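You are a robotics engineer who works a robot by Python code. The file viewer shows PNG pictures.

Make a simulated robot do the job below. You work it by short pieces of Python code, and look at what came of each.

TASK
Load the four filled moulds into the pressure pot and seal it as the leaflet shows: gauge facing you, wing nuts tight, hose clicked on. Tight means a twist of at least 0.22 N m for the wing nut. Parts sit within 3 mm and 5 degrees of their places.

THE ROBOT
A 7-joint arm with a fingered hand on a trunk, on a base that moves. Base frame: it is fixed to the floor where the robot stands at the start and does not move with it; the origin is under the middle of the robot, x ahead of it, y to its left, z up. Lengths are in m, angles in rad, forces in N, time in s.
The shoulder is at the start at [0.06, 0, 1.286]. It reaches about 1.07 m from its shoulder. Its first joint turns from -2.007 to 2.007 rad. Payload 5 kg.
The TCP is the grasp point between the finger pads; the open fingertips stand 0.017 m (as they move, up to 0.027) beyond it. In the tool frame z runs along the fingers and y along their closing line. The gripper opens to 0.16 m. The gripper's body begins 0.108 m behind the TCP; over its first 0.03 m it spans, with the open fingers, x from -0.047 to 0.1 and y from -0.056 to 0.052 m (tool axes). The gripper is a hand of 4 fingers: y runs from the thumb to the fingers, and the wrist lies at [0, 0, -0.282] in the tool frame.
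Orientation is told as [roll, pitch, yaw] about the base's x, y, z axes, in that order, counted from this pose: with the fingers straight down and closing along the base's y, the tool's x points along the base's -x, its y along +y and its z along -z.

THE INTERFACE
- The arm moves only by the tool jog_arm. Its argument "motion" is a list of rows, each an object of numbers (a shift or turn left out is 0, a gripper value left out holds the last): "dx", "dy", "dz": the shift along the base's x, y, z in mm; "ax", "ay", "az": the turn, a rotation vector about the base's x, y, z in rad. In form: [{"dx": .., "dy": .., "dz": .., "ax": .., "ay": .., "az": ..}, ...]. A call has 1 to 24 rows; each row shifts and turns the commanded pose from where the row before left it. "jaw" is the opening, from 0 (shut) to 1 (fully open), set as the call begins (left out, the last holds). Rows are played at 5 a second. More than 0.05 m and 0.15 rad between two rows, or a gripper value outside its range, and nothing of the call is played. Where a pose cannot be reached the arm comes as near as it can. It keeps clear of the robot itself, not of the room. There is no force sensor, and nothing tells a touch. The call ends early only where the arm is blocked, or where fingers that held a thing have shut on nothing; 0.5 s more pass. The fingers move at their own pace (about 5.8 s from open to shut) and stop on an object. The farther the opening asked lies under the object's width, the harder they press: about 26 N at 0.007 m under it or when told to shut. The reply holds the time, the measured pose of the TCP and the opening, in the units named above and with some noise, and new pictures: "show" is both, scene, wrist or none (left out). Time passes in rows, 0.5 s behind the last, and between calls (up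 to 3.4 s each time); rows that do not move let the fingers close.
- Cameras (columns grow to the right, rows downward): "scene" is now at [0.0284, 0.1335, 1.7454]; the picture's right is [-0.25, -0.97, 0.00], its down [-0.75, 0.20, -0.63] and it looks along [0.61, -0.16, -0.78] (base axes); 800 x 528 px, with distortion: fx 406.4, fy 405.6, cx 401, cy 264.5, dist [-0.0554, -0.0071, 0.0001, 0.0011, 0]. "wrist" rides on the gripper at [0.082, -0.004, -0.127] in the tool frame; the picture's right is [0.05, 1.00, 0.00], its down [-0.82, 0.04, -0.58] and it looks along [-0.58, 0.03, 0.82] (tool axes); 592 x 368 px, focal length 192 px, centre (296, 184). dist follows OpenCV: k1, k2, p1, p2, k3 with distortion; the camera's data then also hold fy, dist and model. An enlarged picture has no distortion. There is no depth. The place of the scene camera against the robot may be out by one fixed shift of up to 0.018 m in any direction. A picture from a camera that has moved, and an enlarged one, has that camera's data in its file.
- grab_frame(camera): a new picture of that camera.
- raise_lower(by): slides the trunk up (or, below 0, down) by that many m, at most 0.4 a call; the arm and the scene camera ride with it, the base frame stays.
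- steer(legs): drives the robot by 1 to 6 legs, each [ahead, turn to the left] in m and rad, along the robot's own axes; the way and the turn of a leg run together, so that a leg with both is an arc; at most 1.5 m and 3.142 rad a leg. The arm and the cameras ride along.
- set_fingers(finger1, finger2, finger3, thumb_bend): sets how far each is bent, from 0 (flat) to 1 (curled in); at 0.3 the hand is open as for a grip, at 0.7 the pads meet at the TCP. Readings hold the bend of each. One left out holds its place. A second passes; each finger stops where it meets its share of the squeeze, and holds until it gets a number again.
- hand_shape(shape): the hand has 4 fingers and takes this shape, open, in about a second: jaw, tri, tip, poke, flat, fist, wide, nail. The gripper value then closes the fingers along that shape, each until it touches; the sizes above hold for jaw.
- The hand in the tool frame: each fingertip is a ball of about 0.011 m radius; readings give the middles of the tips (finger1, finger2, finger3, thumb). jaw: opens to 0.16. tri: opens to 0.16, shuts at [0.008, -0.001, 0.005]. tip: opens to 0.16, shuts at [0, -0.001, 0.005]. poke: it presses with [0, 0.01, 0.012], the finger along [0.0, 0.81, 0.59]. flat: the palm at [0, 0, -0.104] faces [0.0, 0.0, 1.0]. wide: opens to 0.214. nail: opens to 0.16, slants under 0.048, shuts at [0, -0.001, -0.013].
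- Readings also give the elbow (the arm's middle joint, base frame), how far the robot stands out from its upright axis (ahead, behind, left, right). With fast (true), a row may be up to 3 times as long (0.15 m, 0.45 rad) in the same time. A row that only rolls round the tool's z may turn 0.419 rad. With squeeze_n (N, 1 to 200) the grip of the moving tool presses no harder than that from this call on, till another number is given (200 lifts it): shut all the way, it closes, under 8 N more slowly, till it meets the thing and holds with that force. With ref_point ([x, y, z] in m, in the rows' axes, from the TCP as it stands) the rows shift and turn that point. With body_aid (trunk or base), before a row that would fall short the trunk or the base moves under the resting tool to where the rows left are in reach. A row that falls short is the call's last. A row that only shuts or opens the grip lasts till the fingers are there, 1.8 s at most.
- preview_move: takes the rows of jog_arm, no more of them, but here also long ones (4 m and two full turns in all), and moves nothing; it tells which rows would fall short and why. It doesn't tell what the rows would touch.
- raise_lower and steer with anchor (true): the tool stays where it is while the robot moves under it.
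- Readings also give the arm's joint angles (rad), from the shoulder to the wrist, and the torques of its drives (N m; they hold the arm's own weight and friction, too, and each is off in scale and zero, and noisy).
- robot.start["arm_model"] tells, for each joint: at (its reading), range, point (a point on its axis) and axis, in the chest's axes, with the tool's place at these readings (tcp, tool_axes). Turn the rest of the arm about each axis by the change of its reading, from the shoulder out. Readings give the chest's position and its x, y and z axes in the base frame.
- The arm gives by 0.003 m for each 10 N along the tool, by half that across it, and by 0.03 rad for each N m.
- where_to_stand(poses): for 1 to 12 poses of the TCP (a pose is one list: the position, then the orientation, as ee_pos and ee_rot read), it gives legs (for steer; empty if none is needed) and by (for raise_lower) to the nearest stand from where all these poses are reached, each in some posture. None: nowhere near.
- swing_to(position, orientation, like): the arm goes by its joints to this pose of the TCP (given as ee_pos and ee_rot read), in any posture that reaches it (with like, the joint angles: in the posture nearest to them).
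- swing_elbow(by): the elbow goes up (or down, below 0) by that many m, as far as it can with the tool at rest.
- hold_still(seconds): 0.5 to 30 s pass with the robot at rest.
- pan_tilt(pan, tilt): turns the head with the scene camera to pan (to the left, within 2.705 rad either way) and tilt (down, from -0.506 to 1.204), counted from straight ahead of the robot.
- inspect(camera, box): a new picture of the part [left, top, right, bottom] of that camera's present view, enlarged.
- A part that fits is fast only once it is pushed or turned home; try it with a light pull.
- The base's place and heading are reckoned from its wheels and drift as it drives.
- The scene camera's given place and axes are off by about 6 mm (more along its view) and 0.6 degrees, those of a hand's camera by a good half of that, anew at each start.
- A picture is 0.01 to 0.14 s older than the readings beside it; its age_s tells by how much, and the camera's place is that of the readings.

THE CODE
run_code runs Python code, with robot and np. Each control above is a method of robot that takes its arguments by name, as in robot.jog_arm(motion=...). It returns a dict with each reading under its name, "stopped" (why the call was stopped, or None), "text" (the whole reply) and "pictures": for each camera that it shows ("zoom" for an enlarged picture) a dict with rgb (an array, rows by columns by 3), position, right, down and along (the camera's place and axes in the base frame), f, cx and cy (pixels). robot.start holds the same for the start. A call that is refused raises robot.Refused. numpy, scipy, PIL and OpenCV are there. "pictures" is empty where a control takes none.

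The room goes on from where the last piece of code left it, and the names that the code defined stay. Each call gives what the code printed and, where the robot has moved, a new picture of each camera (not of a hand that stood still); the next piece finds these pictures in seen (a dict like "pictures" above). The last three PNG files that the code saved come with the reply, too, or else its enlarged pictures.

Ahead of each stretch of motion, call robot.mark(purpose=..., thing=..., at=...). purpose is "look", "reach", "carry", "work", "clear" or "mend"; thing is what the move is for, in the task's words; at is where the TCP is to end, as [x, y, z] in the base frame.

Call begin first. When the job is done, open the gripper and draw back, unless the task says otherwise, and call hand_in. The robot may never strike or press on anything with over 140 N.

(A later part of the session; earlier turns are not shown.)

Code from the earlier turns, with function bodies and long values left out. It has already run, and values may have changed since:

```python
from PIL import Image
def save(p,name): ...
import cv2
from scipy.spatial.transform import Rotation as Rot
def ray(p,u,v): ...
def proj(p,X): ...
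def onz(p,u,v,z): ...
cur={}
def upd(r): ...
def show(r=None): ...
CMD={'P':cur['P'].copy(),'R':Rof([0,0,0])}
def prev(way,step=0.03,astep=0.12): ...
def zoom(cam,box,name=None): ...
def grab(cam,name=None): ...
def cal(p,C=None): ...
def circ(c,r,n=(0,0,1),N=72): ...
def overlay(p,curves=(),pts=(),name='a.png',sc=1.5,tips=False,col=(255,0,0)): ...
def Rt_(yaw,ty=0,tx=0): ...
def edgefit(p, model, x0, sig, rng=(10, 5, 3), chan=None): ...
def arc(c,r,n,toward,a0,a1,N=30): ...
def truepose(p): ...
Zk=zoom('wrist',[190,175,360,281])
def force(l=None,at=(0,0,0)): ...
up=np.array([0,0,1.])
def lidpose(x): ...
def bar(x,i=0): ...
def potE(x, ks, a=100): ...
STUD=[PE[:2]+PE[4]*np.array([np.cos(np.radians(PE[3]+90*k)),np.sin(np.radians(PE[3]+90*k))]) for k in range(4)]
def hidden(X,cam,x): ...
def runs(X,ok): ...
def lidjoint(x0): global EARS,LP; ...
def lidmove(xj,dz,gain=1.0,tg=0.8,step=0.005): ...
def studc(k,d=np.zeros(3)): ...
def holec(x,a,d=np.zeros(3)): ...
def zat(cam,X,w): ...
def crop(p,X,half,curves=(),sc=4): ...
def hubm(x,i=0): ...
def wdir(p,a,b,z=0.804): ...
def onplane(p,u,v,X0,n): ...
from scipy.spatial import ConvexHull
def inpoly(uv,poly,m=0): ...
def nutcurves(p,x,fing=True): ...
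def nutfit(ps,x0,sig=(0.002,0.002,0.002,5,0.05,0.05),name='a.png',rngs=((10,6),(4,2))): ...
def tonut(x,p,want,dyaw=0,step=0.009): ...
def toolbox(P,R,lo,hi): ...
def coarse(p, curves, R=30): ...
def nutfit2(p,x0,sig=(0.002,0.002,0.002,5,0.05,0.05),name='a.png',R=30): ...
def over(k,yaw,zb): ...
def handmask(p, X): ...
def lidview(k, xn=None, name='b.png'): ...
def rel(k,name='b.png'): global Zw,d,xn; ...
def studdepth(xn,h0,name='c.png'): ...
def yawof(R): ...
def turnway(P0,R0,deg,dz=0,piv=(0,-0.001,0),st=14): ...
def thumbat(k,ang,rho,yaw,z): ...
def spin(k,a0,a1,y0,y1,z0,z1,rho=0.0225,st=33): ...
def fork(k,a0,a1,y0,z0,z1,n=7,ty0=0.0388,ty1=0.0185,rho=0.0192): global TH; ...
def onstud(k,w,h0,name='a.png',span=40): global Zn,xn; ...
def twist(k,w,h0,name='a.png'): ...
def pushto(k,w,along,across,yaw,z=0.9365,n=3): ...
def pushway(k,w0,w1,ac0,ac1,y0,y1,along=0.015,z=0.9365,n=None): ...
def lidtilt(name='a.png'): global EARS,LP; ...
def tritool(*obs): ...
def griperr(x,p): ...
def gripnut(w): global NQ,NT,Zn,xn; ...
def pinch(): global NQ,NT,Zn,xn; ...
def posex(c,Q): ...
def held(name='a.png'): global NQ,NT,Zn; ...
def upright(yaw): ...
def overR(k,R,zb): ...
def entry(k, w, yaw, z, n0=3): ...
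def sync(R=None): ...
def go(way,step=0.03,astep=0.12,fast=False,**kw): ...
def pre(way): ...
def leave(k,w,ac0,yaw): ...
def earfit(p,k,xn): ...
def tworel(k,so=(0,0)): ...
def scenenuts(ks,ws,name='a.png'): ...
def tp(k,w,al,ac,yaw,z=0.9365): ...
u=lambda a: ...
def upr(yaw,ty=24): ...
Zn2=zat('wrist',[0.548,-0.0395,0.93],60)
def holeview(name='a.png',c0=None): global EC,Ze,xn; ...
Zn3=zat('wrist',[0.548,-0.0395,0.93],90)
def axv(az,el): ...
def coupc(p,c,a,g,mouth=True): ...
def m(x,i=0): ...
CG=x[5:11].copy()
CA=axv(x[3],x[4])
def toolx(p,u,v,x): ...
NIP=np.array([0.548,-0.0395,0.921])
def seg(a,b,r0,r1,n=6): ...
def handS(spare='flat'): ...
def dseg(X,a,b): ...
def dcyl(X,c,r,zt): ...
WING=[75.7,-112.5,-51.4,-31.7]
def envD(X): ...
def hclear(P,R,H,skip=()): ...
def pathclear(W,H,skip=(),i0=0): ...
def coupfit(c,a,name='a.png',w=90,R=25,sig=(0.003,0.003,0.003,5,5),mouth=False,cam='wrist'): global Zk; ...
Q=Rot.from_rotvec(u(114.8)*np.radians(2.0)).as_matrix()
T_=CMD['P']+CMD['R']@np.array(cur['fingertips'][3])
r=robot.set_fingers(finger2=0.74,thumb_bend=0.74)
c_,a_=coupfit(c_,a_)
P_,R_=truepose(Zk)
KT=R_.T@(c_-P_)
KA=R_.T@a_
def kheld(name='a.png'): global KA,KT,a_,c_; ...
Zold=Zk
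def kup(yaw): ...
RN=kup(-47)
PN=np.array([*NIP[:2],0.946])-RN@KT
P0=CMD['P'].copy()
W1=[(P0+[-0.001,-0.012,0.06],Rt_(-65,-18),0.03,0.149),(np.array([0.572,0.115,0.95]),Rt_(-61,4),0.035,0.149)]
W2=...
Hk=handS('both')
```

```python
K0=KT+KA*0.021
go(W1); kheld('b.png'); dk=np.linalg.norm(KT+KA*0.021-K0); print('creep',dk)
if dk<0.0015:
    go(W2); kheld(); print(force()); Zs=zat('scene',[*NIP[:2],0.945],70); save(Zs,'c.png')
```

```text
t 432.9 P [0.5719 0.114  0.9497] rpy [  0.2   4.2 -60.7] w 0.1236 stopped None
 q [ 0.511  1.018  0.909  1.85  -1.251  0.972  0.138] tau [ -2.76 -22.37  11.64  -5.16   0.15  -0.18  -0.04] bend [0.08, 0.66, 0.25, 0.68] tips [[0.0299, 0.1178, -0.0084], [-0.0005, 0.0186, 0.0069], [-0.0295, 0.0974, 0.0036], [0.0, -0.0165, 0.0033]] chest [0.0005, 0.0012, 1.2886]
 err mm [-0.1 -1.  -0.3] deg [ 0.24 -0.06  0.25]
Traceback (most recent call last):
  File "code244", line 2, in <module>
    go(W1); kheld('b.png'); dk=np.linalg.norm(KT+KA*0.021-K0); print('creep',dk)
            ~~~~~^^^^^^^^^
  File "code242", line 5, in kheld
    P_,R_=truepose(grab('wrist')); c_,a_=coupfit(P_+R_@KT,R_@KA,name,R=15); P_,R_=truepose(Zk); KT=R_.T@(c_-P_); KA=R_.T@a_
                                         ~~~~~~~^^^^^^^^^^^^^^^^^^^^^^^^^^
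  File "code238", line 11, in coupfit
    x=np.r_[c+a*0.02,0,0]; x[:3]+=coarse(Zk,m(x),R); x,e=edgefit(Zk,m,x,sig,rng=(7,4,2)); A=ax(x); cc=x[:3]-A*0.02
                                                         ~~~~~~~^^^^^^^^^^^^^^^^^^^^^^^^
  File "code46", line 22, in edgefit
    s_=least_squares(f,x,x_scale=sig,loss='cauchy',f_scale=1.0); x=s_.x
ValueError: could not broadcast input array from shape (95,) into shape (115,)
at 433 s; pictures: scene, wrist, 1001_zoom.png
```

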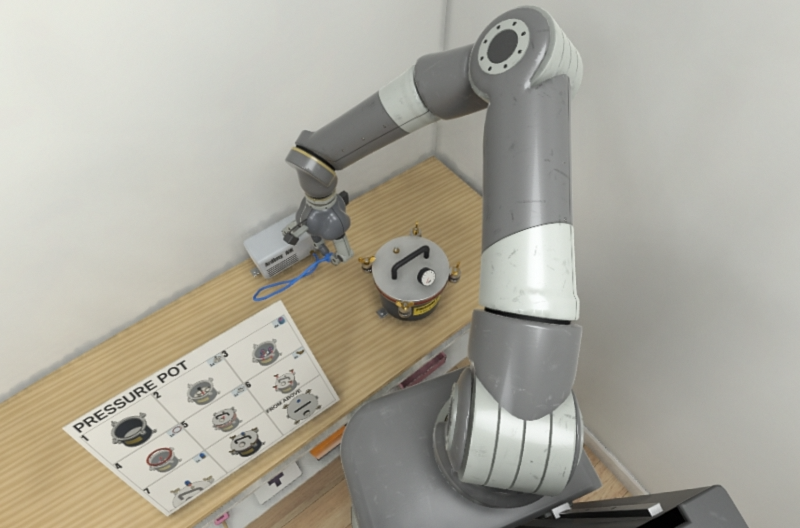

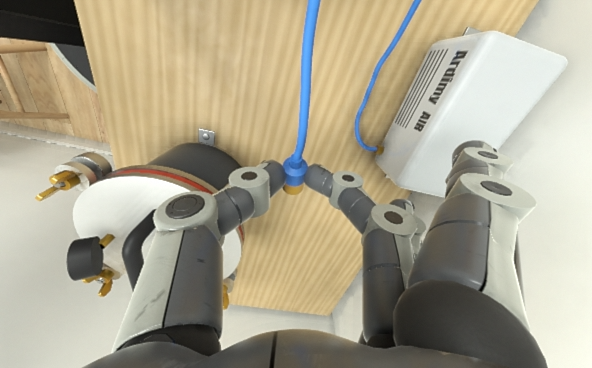

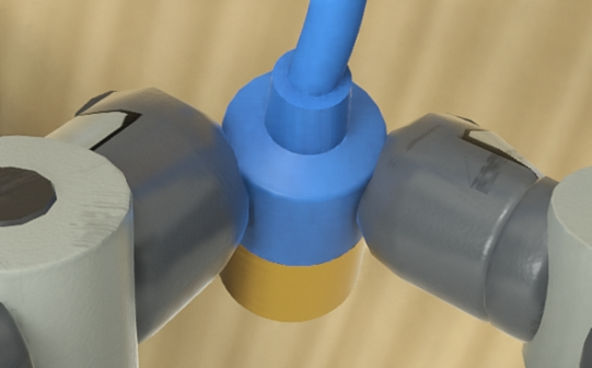

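```python
def kcurves(p,c,a):
    r,L1,L2,rn,L3,rh=CG; v=cal(p)['position']-c; vp=v-(v@a)*a; vp/=np.linalg.norm(vp); L=coupc(p,c,a,CG,False)
    return [L[1],L[3],arc(c+a*L1,r,a,vp,-45,50,20),arc(c,r,a,vp,-80,80),arc(c+a*L3,rn*0.93,a,vp,-70,70,10),arc(c+a*0.0292,r*0.985,a,-vp,-85,-35,12),arc(c+a*0.0292,r*0.985,a,-vp,35,85,12)]
def kheld(name='a.png'):
    global KT,KA,c_,a_,Zk
    Zk=zoom('wrist',[249,150,339,206]); P_,R_=truepose(Zk); c=P_+R_@KT; a=R_@KA; b1=np.cross(a,R_[:,1]); b1/=np.linalg.norm(b1); b2=np.cross(b1,a)
    def ax(x): A=a+np.radians(x[3])*b1+np.radians(x[4])*b2; return A/np.linalg.norm(A)
    m=lambda x,i=0:kcurves(Zk,x[:3]-ax(x)*0.021,ax(x))
    x,e=edgefit(Zk,m,np.r_[c+a*0.021,0,0],(0.0005,0.0005,0.0005,5,3),rng=(10,6,3,2)); a_=ax(x); c_=x[:3]-a_*0.021; KT=R_.T@(c_-P_); KA=R_.T@a_
    if name: overlay(Zk,m(x),name=name,sc=2)
    print('t',Zk['t'],'mouth',c_,'axis',a_,e,'grip pt',((KT+KA*0.021)*1000).round(1),'beta',round(np.degrees(np.arctan2(KA[0],-KA[2])),1),'skew',round(np.degrees(np.arcsin(KA[1])),1))
kheld()
```

```text
t 432.9 mouth [0.5824 0.1007 0.9311] axis [-0.3982  0.7774  0.4868] (93, 0.52) grip pt [1.2 1.8 7.6] beta 65.1 skew 1.8
at 433 s; pictures: a.png
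```

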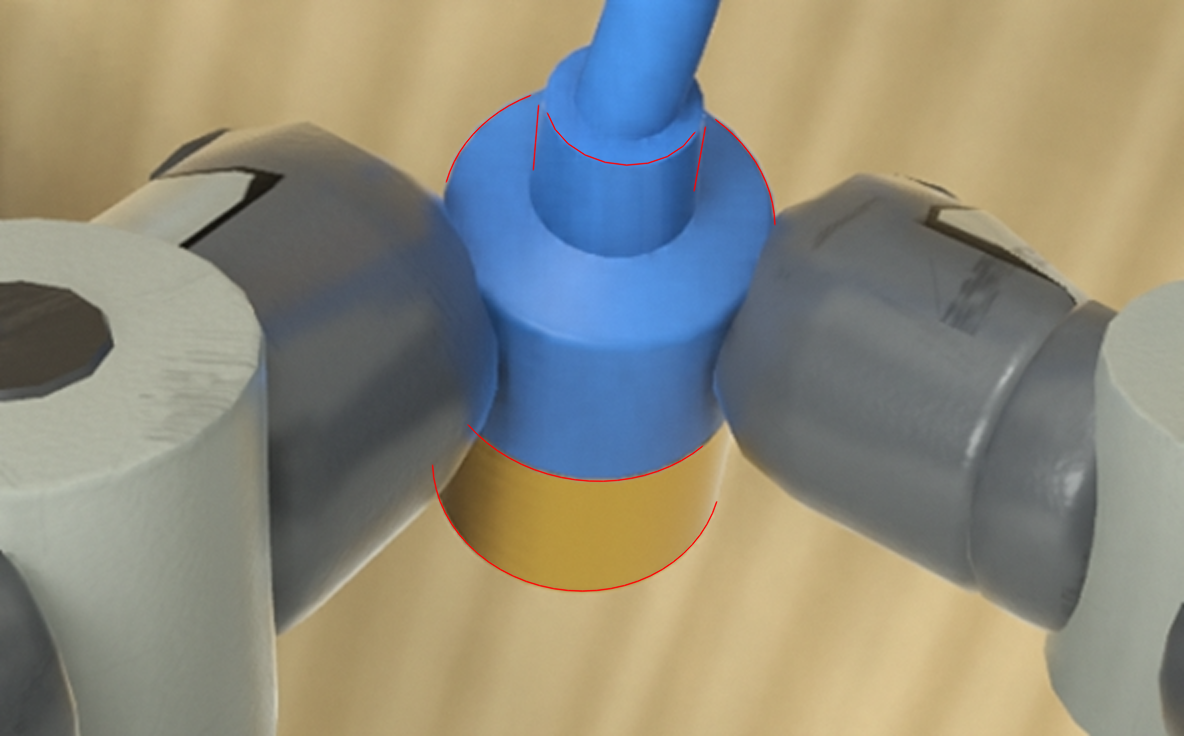

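```python
for yaw in (-54,-47,-40):
  for be in (68,74,80):
    R=Rt_(yaw,be); P=NIP+up*0.021-R@(KT+KA*0.021); print(yaw,be,hclear(P,R,handS('both')),end=' ')
    pre([(np.array([0.568,0.055,0.995]),Rt_(-56,28),0.2,0.6),(P+up*0.02,R,0.1,0.3),(P,R)])
def nipc(p,b,g):
    # b: centre of the hex top; g: hex corner radius, hex angle, stem radius, tip radius, height
    Rh,ah,r,rt,h=g; o=cal(p)['position']; v=o-b; vp=v*[1,1,0]; D=np.linalg.norm(vp); vp/=D; s=np.cross(up,vp); L=[circ(b+up*h,rt,N=24)]
    for sg in (1,-1): L.append(b+r*sg*s+np.outer(np.linspace(0.001,h-0.002,12),up))
    for k in range(6):
        X=np.linspace(b+Rh*u(ah+60*k),b+Rh*u(ah+60*k+60),12)[1:-1]; L.append(X)
    return L
ps=[Zn2,Zn3]
for p,(ut,vt),(uh,vh) in ((Zn2,(328,957-736),(338,817-736)),(Zn3,(916-592,959-736),(882-592,863-736))):
    t=onz(cal(p),ut,vt,0.936); hh=onz(cal(p),uh,vh,0.922); print(t,hh,np.linalg.norm((hh-t)[:2]),np.degrees(np.arctan2(*(hh-t)[1::-1])))
Zn4=zat('scene',NIP+up*0.006,70); ps=[Zn2,Zn3,Zn4]; g0=[0.0088,78,0.0038,0.0025,0.014]; b0=np.array([0.548,-0.0395,0.922])
offs=[coarse(p,nipc(p,b0,g0),25) for p in ps]
mm=lambda x,i=0:nipc(ps[i],b0+x[5+3*i:8+3*i],x[:5])
x,e=edgefit(ps,mm,np.r_[g0,np.ravel(offs)],[0.001,5,0.001,0.001,0.002]+[0.0004]*9,rng=(8,5,3,2)); print(x[:5],e,b0+x[5:].reshape(-1,3)); NG=x[:5].copy()
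T=[]
for i in range(3): overlay(ps[i],mm(x,i),name='a.png',sc=1); T.append(cv2.resize(np.array(Image.open('a.png')),(592,368)))
Image.fromarray(np.hstack(T)).save('a.png')
```

```text
-54 68 [(6.2, 'th', 'handle'), (12.6, 'th', 'lid')] every row is in reach
-54 74 [(6.8, 'th', 'handle'), (12.2, 'th', 'lid')] every row is in reach
-54 80 [(7.3, 'th', 'handle'), (11.0, 'th', 'lid')] every row is in reach
-47 68 [(12.6, 'th', 'lid'), (13.1, 'th', 'handle')] every row is in reach
-47 74 [(12.2, 'th', 'lid'), (13.3, 'f2', 'lid')] every row is in reach
-47 80 [(11.0, 'th', 'lid'), (13.1, 'f2', 'lid')] would fall short: row 5, 6 (row 5: joint 6 at its end (1 is at the shoulder); short by 0.008 m and 0.07 rad; no clear posture reaches the last pose from here; it does with the base 0.1 m ahead and 0.0 to the left; it does with the tool turned by [0.052, -0.07, -0.524] rad about the base axes; with body_aid the robot looks for a place from which the rows are in reach)
-40 68 [(12.6, 'th', 'lid'), (13.5, 'f2', 'lid')] every row is in reach
-40 74 [(11.9, 'th', 'nut3'), (12.2, 'th', 'lid')] would fall short: row 4, 5 (row 4: joint 6 at its end (1 is at the shoulder); short by 0.006 m and 0.052 rad; no clear posture reaches the last pose from here; it does with the base 0.1 m ahead and 0.0 to the left; it does with the tool turned by [-0.087, -0.175, -0.175] rad about the base axes; with body_aid the robot looks for a place from which the rows are in reach)
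-40 80 [(8.9, 'th', 'nut3'), (11.0, 'th', 'lid')] would fall short: row 5, 6 (row 5: joint 6 at its end (1 is at the shoulder); short by 0.016 m and 0.14 rad; no clear posture reaches the last pose from here; it does with the base 0.1 m ahead and 0.0 to the left; it does with the tool turned by [0.07, -0.052, -0.524] rad about the base axes; with body_aid the robot looks for a place from which the rows are in reach)
[ 0.5507 -0.0398  0.936 ] [ 0.5524 -0.033   0.922 ] 0.007040645875077529 76.26933518216998
[ 0.5493 -0.0426  0.936 ] [ 0.5503 -0.0355  0.922 ] 0.00720449099160239 82.16881894952607
[ 0.0088 78.5431  0.0037  0.0029  0.0144] (183, 0.47) [[ 0.5505 -0.0381  0.9222]
 [ 0.5492 -0.0408  0.9218]
 [ 0.5484 -0.04    0.9223]]
at 433 s; pictures: scene, wrist, a.png
```

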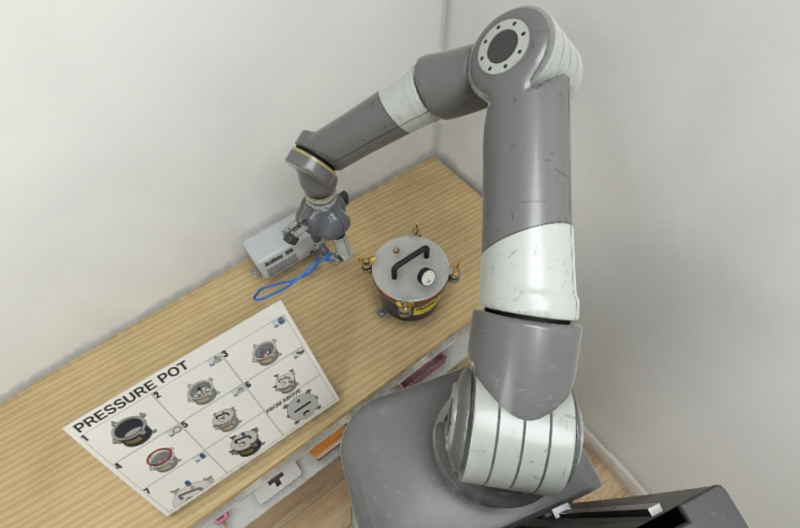

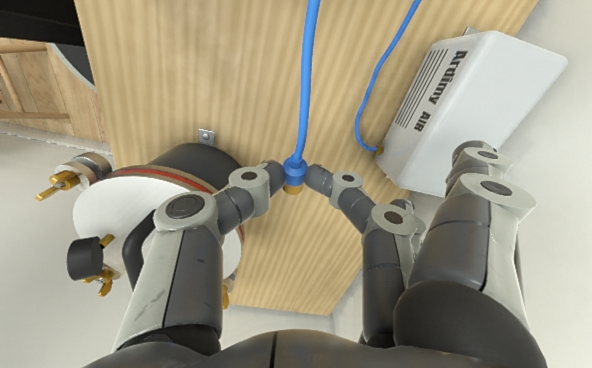

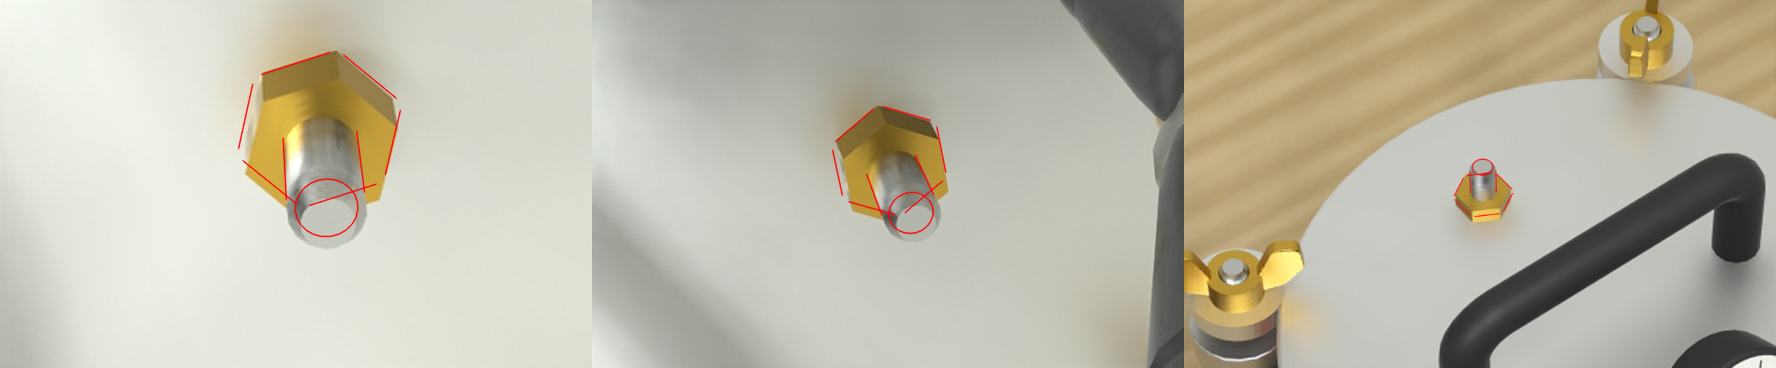

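```python
q=cal(Zn2); b=onz(q,336,51,0.917)
def zover(q,u_,v_,X):
    o,d=ray(q,u_,v_); t=((X-o)[:2]@d[:2])/(d[:2]@d[:2]); return o+d*t
zh=zover(q,338,81,b)[2]; C=np.array([onz(q,*p,zh) for p in ((262,102),(379,200),(246,174),(397,127))]); ce=C.mean(0); print(zh,ce,np.linalg.norm(C-ce,axis=1),np.degrees(np.arctan2(C[:,1]-ce[1],C[:,0]-ce[0])))
t=zover(q,328,221,ce); print(t,np.linalg.norm(onz(q,355,221,t[2])-t))
def nipc(p,b,g,hh=0.004):
    Rh,ah,r,rt,h=g; q=cal(p); o=q['position']; vp=(o-b)*[1,1,0]; vp/=np.linalg.norm(vp); s=np.cross(up,vp); L=[circ(b+up*h,rt,N=24)]
    for sg in (1,-1): L.append(b+r*sg*s+np.outer(np.linspace(0.001,h-0.003,12),up))
    hs=proj(q,np.vstack([circ(b,r),circ(b+up*h,r)])); hs=hs[ConvexHull(hs).vertices]
    for k in range(6):
        X=np.linspace(b+Rh*u(ah+60*k),b+Rh*u(ah+60*k+60),14)[1:-1]; L+=runs(X,~inpoly(proj(q,X),hs,2))
        if u(ah+60*k+30)@vp>0.3: L.append(X-up*hh)
    return L
g0=[np.linalg.norm(C-ce,axis=1).mean(),77.5,0.0037,0.0025,t[2]-zh]; b0=np.array([0.5485,-0.040,zh]); offs=[coarse(p,nipc(p,b0,g0),25) for p in ps]
Ls=[nipc(p,b0+o_,g0) for p,o_ in zip(ps,offs)]; T=[]
for p,L,o_ in zip(ps,Ls,offs):
    x,e=edgefit(p,lambda x,i=0:[l+x for l in L],np.zeros(3),[0.001,0.001,0.0003],rng=(4,2)); print(b0+o_+x,e); overlay(p,[l+x for l in L],name='a.png',sc=1); T.append(cv2.resize(np.array(Image.open('a.png')),(592,368)))
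Image.fromarray(np.hstack(T)).save('a.png'); NG=g0; print(NG)
```

```text
0.9233330852019501 [ 0.5507 -0.0398  0.9233] [0.008  0.0081 0.008  0.008 ] [ 137.9897  -42.7207 -162.1723   18.2637]
[ 0.5507 -0.0398  0.936 ] 0.00254908888263187
[ 0.5506 -0.0392  0.9245] (99, 0.39)
[ 0.5493 -0.0411  0.9256] (103, 0.39)
[ 0.5488 -0.0401  0.9235] (103, 0.23)
[np.float64(0.008019426882145499), 77.5, 0.0037, 0.0025, np.float64(0.01263102650066461)]
at 433 s; pictures: a.png
```

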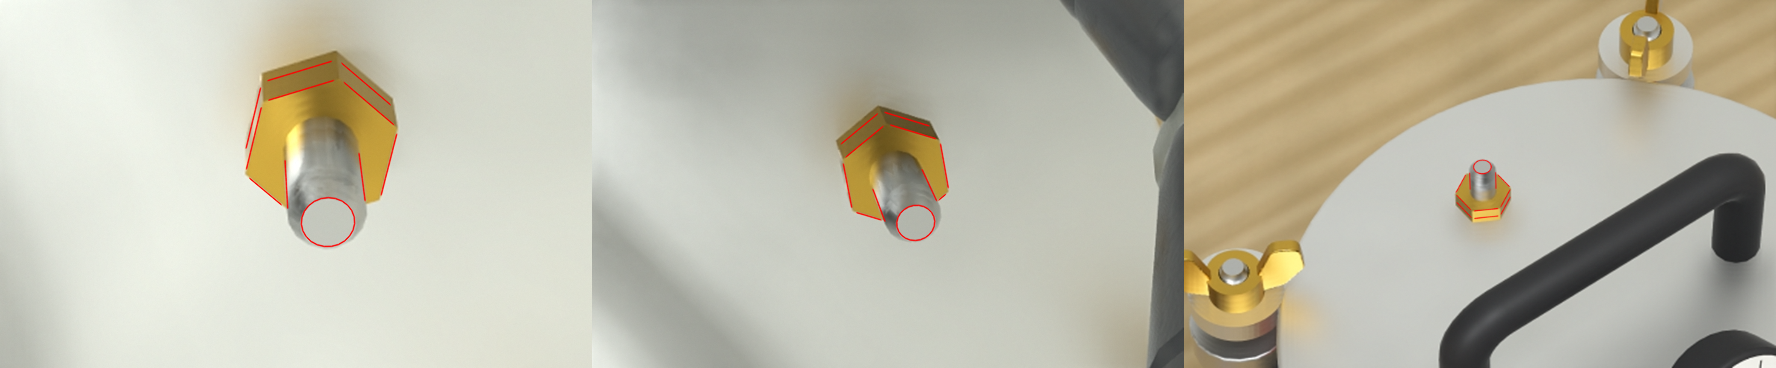

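```python
NIP=np.array([0.5485,-0.040,0.923])
def kup(yaw,extra=0):
    R=Rt_(yaw,66); n=R@KA; a=np.cross(n,up); return Rot.from_rotvec(a/np.linalg.norm(a)*np.arccos(n[2])).as_matrix()@R@Rot.from_rotvec([0,-np.radians(extra),0]).as_matrix()
print(kup(-50,0)[:,2],kup(-50,-3)[:,2])
RN=kup(-50,-3) if kup(-50,-3)[2,2]>kup(-50,0)[2,2] else kup(-50,3); PN=np.array([*NIP[:2],0.944+0.021])-RN@(KT+KA*0.021); print(PN)
W2=[(np.array([0.568,0.055,0.988]),Rt_(-57,30),0.035,0.2),(PN+[0.003,0.015,0.016],Rt_(-51,61),0.035,0.2),(PN,RN,0.016,0.149)]
pathclear(W2,Hk,skip=[(a,'leaf') for a in Hk])
if pre(W2):
    go(W2,fast=True); kheld(); print(force()); Zs=zat('scene',[*NIP[:2],0.945],70); save(Zs,'c.png'); Zw=zoom('wrist',[239,150,349,218],'b.png')
```

```text
[-0.5726  0.7031 -0.4216] [-0.5872  0.7181 -0.3736]
[ 0.5519 -0.0469  0.9667]
0 [0.571 0.095 0.963] [(24.9, 'th', 'nut0'), (31.0, 'k', 'nut0')]
1 [0.569 0.075 0.975] [(23.2, 'th', 'nut0'), (23.3, 'k', 'nut0')]
2 [0.568 0.055 0.988] [(25.6, 'k', 'nut0'), (33.2, 'th', 'nut0')]
3 [0.564 0.026 0.986] [(23.1, 'k', 'nut0'), (32.6, 'th', 'nut0')]
4 [ 0.559 -0.003  0.984] [(25.2, 'k', 'nut0'), (35.9, 'k', 'lid')]
5 [ 0.555 -0.032  0.983] [(30.0, 'th', 'handle'), (35.1, 'k', 'lid')]
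6 [ 0.553 -0.039  0.975] [(22.5, 'th', 'handle'), (27.6, 'k', 'lid')]
7 [ 0.552 -0.047  0.967] [(15.6, 'th', 'handle'), (20.1, 'k', 'lid')]
every row is in reach
t 435.2 P [ 0.5521 -0.045   0.9651] rpy [  5.3  68.1 -45.6] w 0.1235 stopped None
 q [ 0.716  1.567  0.838  0.915 -1.035  2.334 -1.677] tau [ -2.88 -30.17  10.02  -3.41   1.33   1.67  -0.28] bend [0.08, 0.66, 0.25, 0.68] tips [[0.0299, 0.1178, -0.0084], [-0.0005, 0.0186, 0.0069], [-0.0295, 0.0974, 0.0036], [0.0, -0.0165, 0.0033]] chest [-0.0005, 0.0008, 1.2871]
 err mm [ 0.2353  1.9063 -1.5713] deg [ 0.15 -0.03 -0.45]
t 435.2 mouth [ 0.5483 -0.0364  0.9422] axis [ 0.0439 -0.0181  0.9989] (91, 0.51) grip pt [1.1 1.9 7.6] beta 65.7 skew 3.0
(array([-2.6,  0.8, -3. ]), 13.2)
at 435 s; pictures: scene, wrist, a.png, c.png, b.png
```

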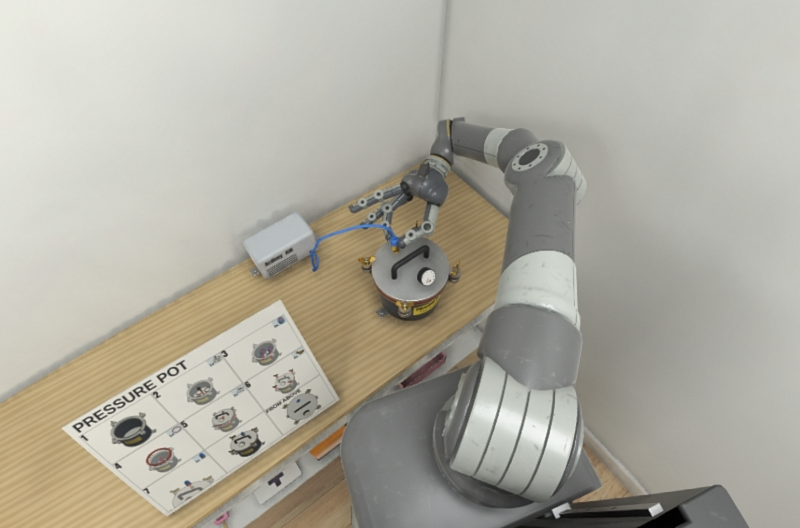

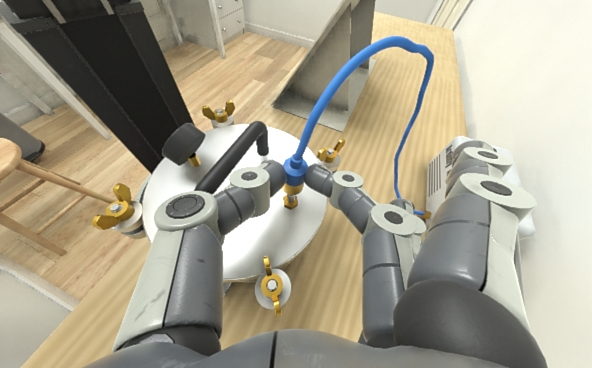

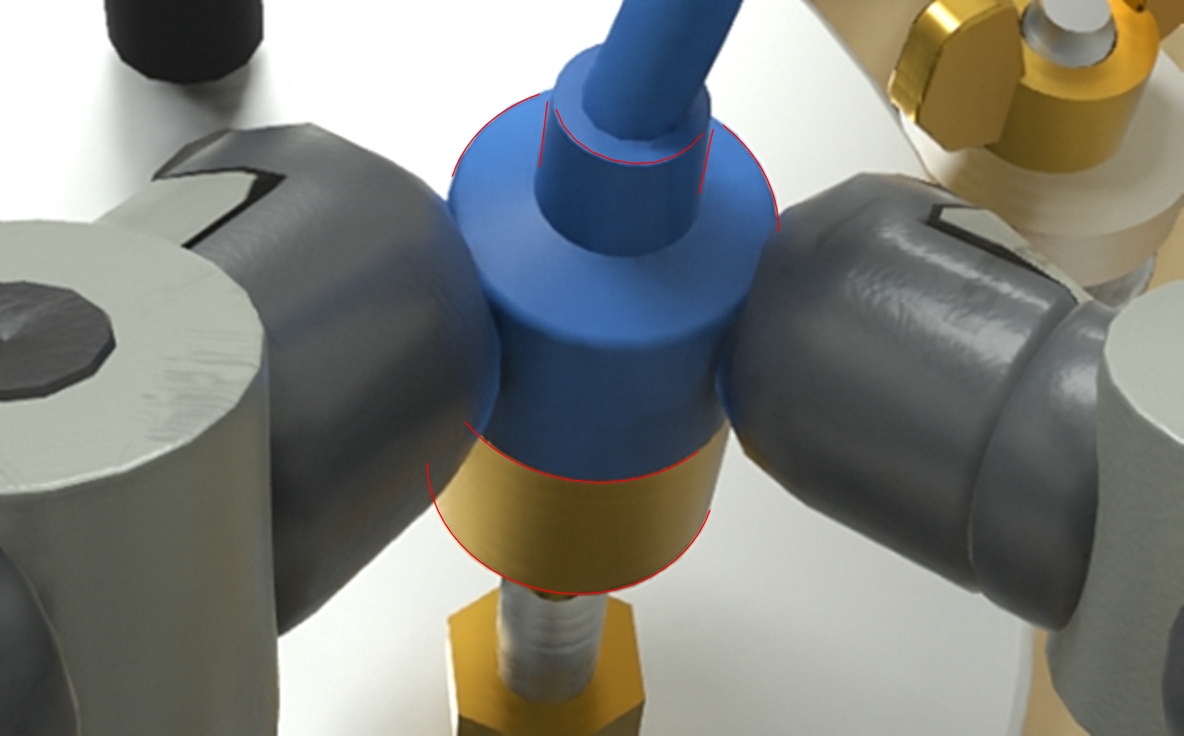

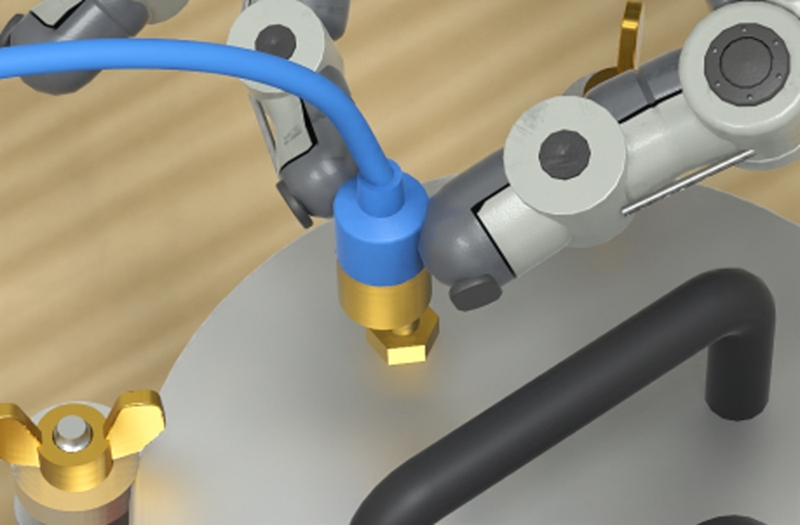

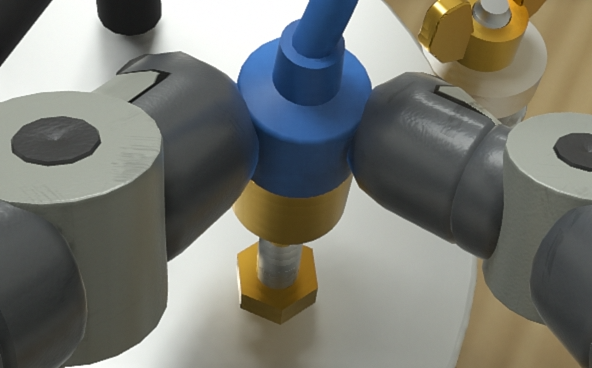

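```python
def kscene(p,c,a):
    r,L1,L2,rn,L3,rh=CG; q=cal(p); v=q['position']-c; vp=v-(v@a)*a; vp/=np.linalg.norm(vp); L=coupc(p,c,a,CG,False)
    l,rr=(L[0],L[2]) if proj(q,L[0])[0,0]<proj(q,L[2])[0,0] else (L[2],L[0])
    return [l,rr[:7],arc(c+a*L1,r,a,vp,-60,60,20),arc(c,r,a,vp,-80,80),arc(c+a*L3,rn*0.93,a,vp,-70,70,10)]
def krel(name='a.png',guess=None):
    global ZV,NB_,KR,KAX
    kheld(None); ZV=[zoom('wrist',[239,150,349,218]),zat('scene',[*NIP[:2],0.94],66)]; P_,R_=truepose(ZV[0]); c=P_+R_@KT; a=R_@KA; fs=[kcurves,kscene]; NL=[]; B0=[]; C0=[]
    for p,f in zip(ZV,fs):
        q=cal(p); cc=c+(coarse(p,f(p,c,a),20) if p['cam']=='scene' else 0); h=proj(q,np.vstack([circ(cc,0.0102,a),circ(cc+a*0.03,0.0102,a)])); h=h[ConvexHull(h).vertices]; b=NIP.copy()
        for R__ in (20,5):
            L=sum([runs(X,~inpoly(proj(q,X),h,3)) for X in nipc(p,b,NG,0.0061)],[]); b=b+coarse(p,L,R__)
        L=sum([runs(X,~inpoly(proj(q,X),h,3)) for X in nipc(p,b,NG,0.0061)],[]); x,e=edgefit(p,lambda x,i=0:[l+x for l in L],np.zeros(3),[0.0002]*3,rng=(3,2))
        NL.append([l-b for l in L]); B0.append(b+x); C0.append(cc)
    A=np.zeros((3,3)); bb=np.zeros(3)
    for p,b,cc in zip(ZV,B0,C0):
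        d=cc-cal(p)['position']; d/=np.linalg.norm(d); M=np.eye(3)-np.outer(d,d); A+=M; bb+=M@(cc-b)
    r0=np.linalg.solve(A,bb); ax=lambda x:np.array([x[3],x[4],1])/np.linalg.norm([x[3],x[4],1])
    m=lambda x,i=0:[l+x[5+3*i:8+3*i] for l in NL[i]]+fs[i](ZV[i],x[5+3*i:8+3*i]+x[:3],ax(x))
    x,e=edgefit(ZV,m,np.r_[r0,a[:2]/a[2],B0[0],B0[1]],[0.002]*3+[0.05]*2+[0.0005]*6,rng=(4,3,2)); KR=x[:3]; KAX=ax(x); NB_=x[5:].reshape(2,3)
    print('mouth - hex top mm',(KR*1000).round(2),'(first',(r0*1000).round(1),') tilt deg',np.degrees(x[3:5]).round(1),e,NB_)
    T=[]
    for i in range(2): overlay(ZV[i],m(x,i),name=name,sc=2); T.append(np.array(Image.open(name)))
    Image.fromarray(np.hstack([T[0][:,300:900],T[1][160:896,500:1100]])).save(name)
krel()
```

```text
t 435.2 mouth [ 0.5483 -0.0364  0.9422] axis [ 0.043  -0.017   0.9989] (90, 0.48) grip pt [1.1 1.9 7.6] beta 65.7 skew 3.0
mouth - hex top mm [-3.1   4.77 17.18] (first [-3.3  4.8 17.5] ) tilt deg [ 2.2 -0.7] (346, 0.26) [[ 0.5512 -0.0409  0.9243]
 [ 0.549  -0.0402  0.9232]]
at 435 s; pictures: a.png
```

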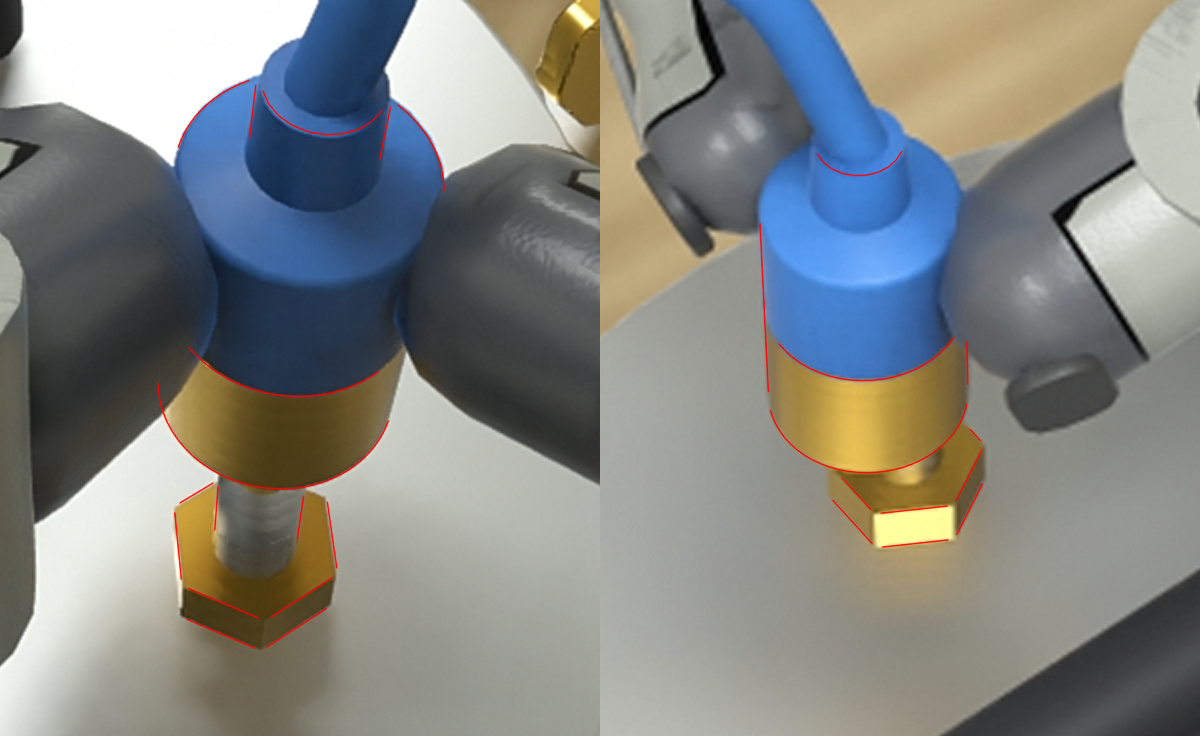

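```python
def kmove(d,tilt=0):
    a=np.cross(KAX,up); Q=Rot.from_rotvec(a*tilt).as_matrix(); M=CMD['P']+CMD['R']@KT; R=Q@CMD['R']; return M+np.array(d)-R@KT,R
go([kmove([-KR[0],-KR[1],-0.0018],1)]); krel(); F0=force(); print(F0); L0=dict(cur)
```

```text
t 436.0 P [ 0.5543 -0.052   0.963 ] rpy [  7.7  66.1 -43.1] w 0.1235 stopped None
 q [ 0.728  1.555  0.843  0.927 -1.03   2.293 -1.672] tau [ -2.58 -29.73  10.06  -4.23   1.33   1.57  -0.15] bend [0.08, 0.66, 0.25, 0.68] tips [[0.0299, 0.1178, -0.0084], [-0.0005, 0.0186, 0.0069], [-0.0295, 0.0974, 0.0036], [0.0, -0.0165, 0.0033]] chest [-0.0002, 0.0008, 1.287]
 err mm [ 0.2091 -0.5883 -2.099 ] deg [ 0.12  0.05 -0.25]
t 436.0 mouth [ 0.5506 -0.0439  0.9397] axis [ 0.0041 -0.0056  1.    ] (91, 0.52) grip pt [1.  1.9 7.6] beta 65.9 skew 3.0
mouth - hex top mm [ 0.01 -1.69 15.39] (first [-0.1 -1.6 15.6] ) tilt deg [ 0.1 -0.1] (304, 0.26) [[ 0.5505 -0.0421  0.9241]
 [ 0.549  -0.0401  0.9231]]
(array([-3.4,  1.2, -2.9]), 10.6)
at 436 s; pictures: scene, wrist, a.png
```

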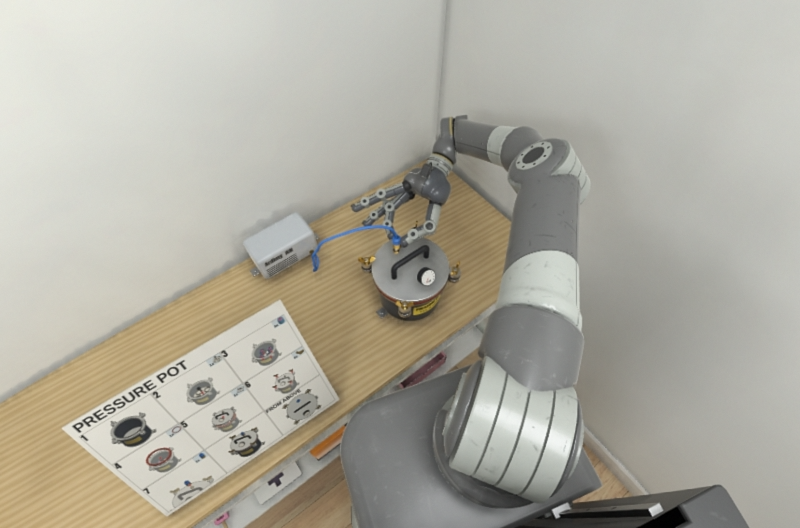

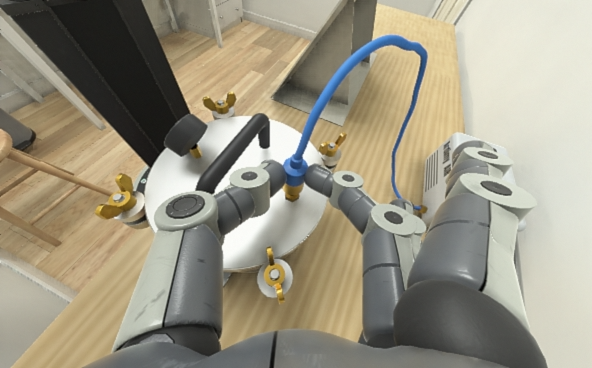

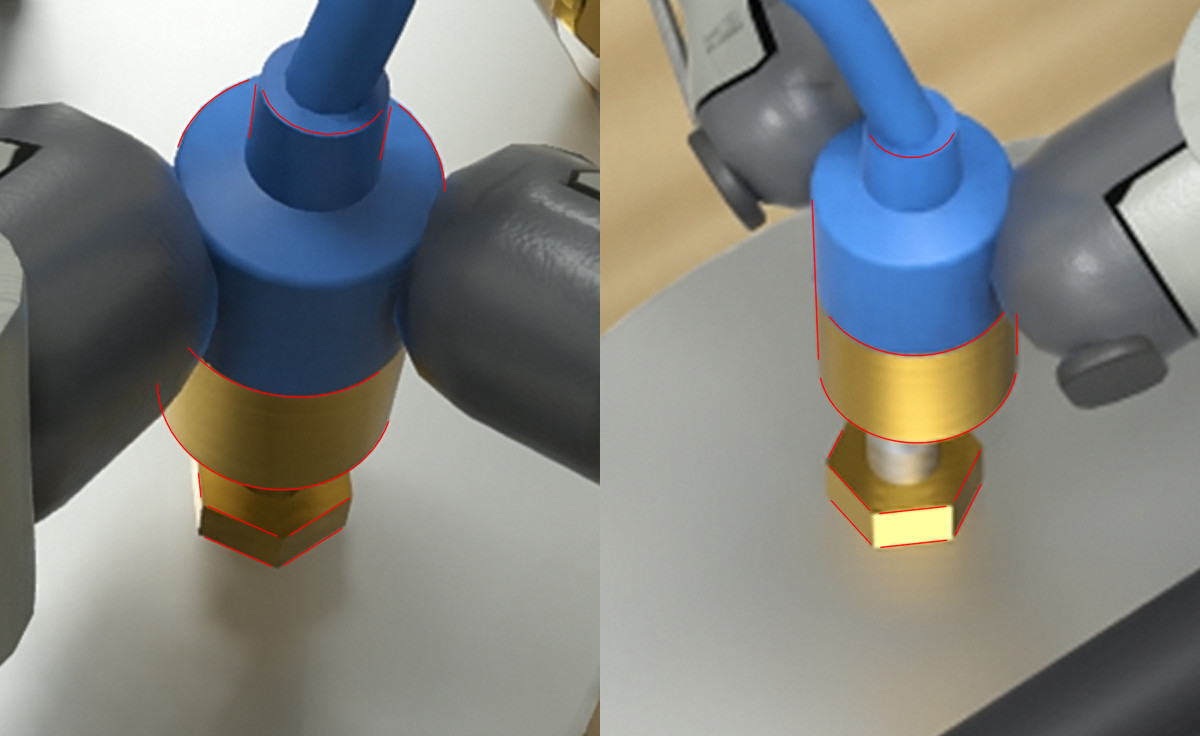

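```python
def refs():
    o=[]
    for cam,k in (('wrist',3),('scene',0)):
        p=zat(cam,[*STUD[k],0.927],110 if cam=='wrist' else 66); c=np.array([*STUD[k],0.927]); x=np.array([*c,WING[k],0,0]); Q=lidpose(x)[1]; L=[c+X@Q.T for X in nutcurves(p,x)]
        d=coarse(p,L,30); d,e=edgefit(p,lambda x,i=0:[l+x for l in L],d,[0.001 if cam=='wrist' else 0.0001]*3,rng=(4,2)); o.append(d)
    return np.array(o)
REF0=refs(); NB0=NB_.copy(); print(REF0)
def kon(h0,name='a.png'):
    global ZV,KR,KAX
    kheld(None); Bv=NB0+refs()-REF0; ZV=[zoom('wrist',[239,150,349,218]),zat('scene',[*NIP[:2],0.935],66)]; P_,R_=truepose(ZV[0]); c=P_+R_@KT; a=R_@KA; fs=[kcurves,kscene]
    cs=Bv[1]+up*h0; C0=[c,cs+coarse(ZV[1],kscene(ZV[1],cs,a),25)]; A=np.zeros((3,3)); bb=np.zeros(3)
    for p,b,cc in zip(ZV,Bv,C0):
        d=cc-cal(p)['position']; d/=np.linalg.norm(d); M=np.eye(3)-np.outer(d,d); A+=M; bb+=M@(cc-b)
    r0=np.linalg.solve(A,bb); ax=lambda x:np.array([x[3],x[4],1])/np.linalg.norm([x[3],x[4],1]); m=lambda x,i=0:fs[i](ZV[i],Bv[i]+x[:3],ax(x))
    x,e=edgefit(ZV,m,np.r_[r0,a[:2]/a[2]],[0.002]*3+[0.05]*2,rng=(4,3,2)); KR=x[:3]; KAX=ax(x)
    print('mouth - hex top mm',(KR*1000).round(2),'tilt deg',np.degrees(x[3:5]).round(1),e,'F',force()[0]-F0[0],force()[1]); T=[]
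    for i in range(2): overlay(ZV[i],m(x,i),name=name,sc=2); T.append(np.array(Image.open(name)))
    Image.fromarray(np.hstack([T[0][:,300:900],T[1][160:896,500:1100]])).save(name)
robot.mark(purpose='work',thing='hose coupler',at=[0.554,-0.050,0.947])
P0=CMD['P'].copy()
go([(P0+[0,0.0018,-0.001],None),(P0+[0,0.0018,-0.009],None,0.0027)]); kon(0.0065)
```

```text
[[ 0.0012 -0.0012 -0.0013]
 [ 0.      0.      0.    ]]
t 437.1 P [ 0.5545 -0.0503  0.9556] rpy [  7.8  66.2 -43. ] w 0.1234 stopped None
 q [ 0.717  1.573  0.836  0.906 -1.031  2.295 -1.681] tau [ -3.54 -27.05   8.54  -4.41   0.37   0.37  -0.28] bend [0.08, 0.66, 0.25, 0.68] tips [[0.0299, 0.1178, -0.0084], [-0.0005, 0.0186, 0.0069], [-0.0295, 0.0974, 0.0036], [0.0, -0.0165, 0.0033]] chest [-0.0005, 0.0006, 1.2871]
 err mm [ 0.4091 -0.6883 -0.499 ] deg [ 0.26  0.16 -0.19]
t 437.1 mouth [ 0.5508 -0.0409  0.9321] axis [ 0.0146 -0.0137  0.9998] (92, 0.49) grip pt [1.6 1.9 7.5] beta 65.3 skew 3.3
mouth - hex top mm [-0.04  0.08  7.56] tilt deg [ 0.6 -0.4] (173, 0.28) F [-0.1 -0.8  5.9] 10.6
at 437 s; pictures: scene, wrist, a.png
```

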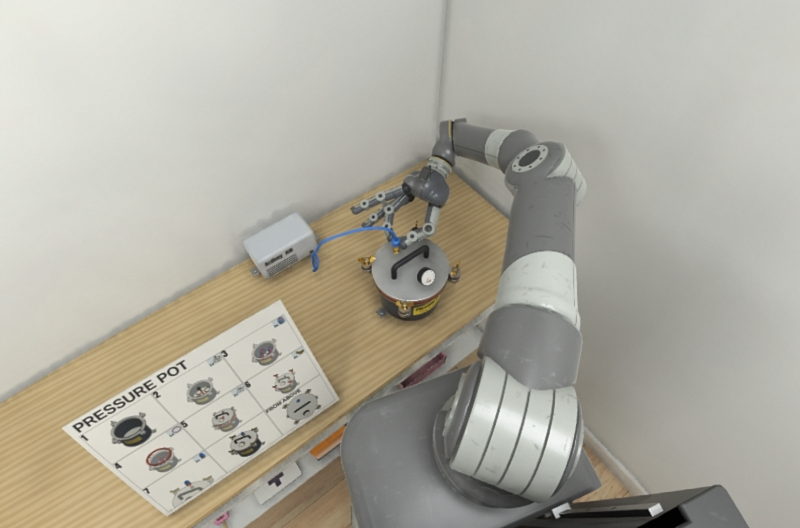

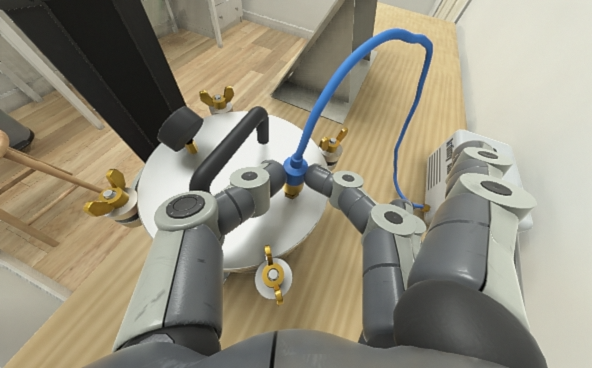

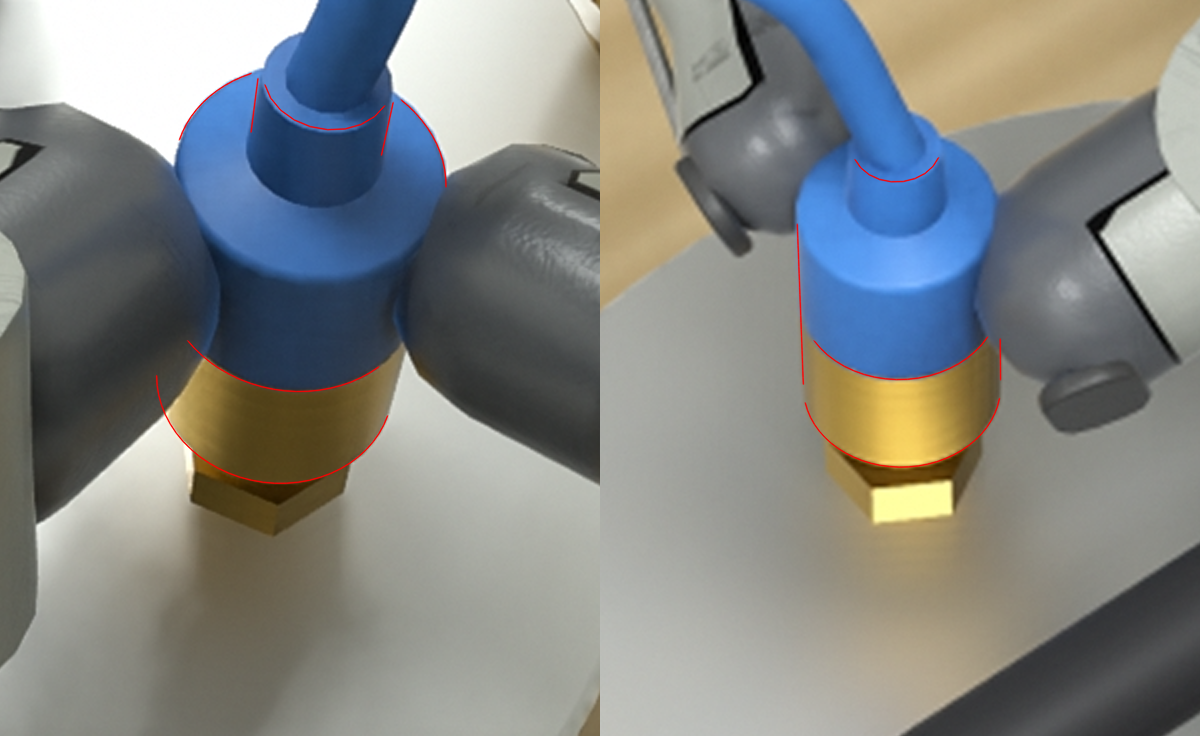

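```python
go([(CMD['P']-up*0.0115,None,0.003)]); kon(0.001)
```

```text
t 438.1 P [ 0.555  -0.0518  0.9459] rpy [  8.2  66.3 -42.9] w 0.1215 stopped None
 q [ 0.71   1.59   0.827  0.885 -1.035  2.299 -1.696] tau [ -3.23 -25.57   6.79  -3.27  -0.35   0.    -0.23] bend [0.08, 0.66, 0.25, 0.68] tips [[0.0299, 0.1178, -0.0084], [-0.0005, 0.0186, 0.0069], [-0.0295, 0.0974, 0.0036], [0.0004, -0.0138, 0.0023]] chest [-0.0002, 0.0006, 1.287]
 err mm [ 0.9091 -2.1883  1.301 ] deg [ 0.41  0.09 -0.44]
t 438.1 mouth [ 0.5498 -0.0436  0.9261] axis [ 0.0352 -0.0013  0.9994] (26, 0.55) grip pt [4.1 2.  6.4] beta 65.2 skew 4.7
mouth - hex top mm [ 0.5  -0.28  0.23] tilt deg [1.6 0.6] (51, 0.43) F [ 3.2 -0.7  8.2] 10.8
at 438 s; pictures: scene, wrist, a.png
```

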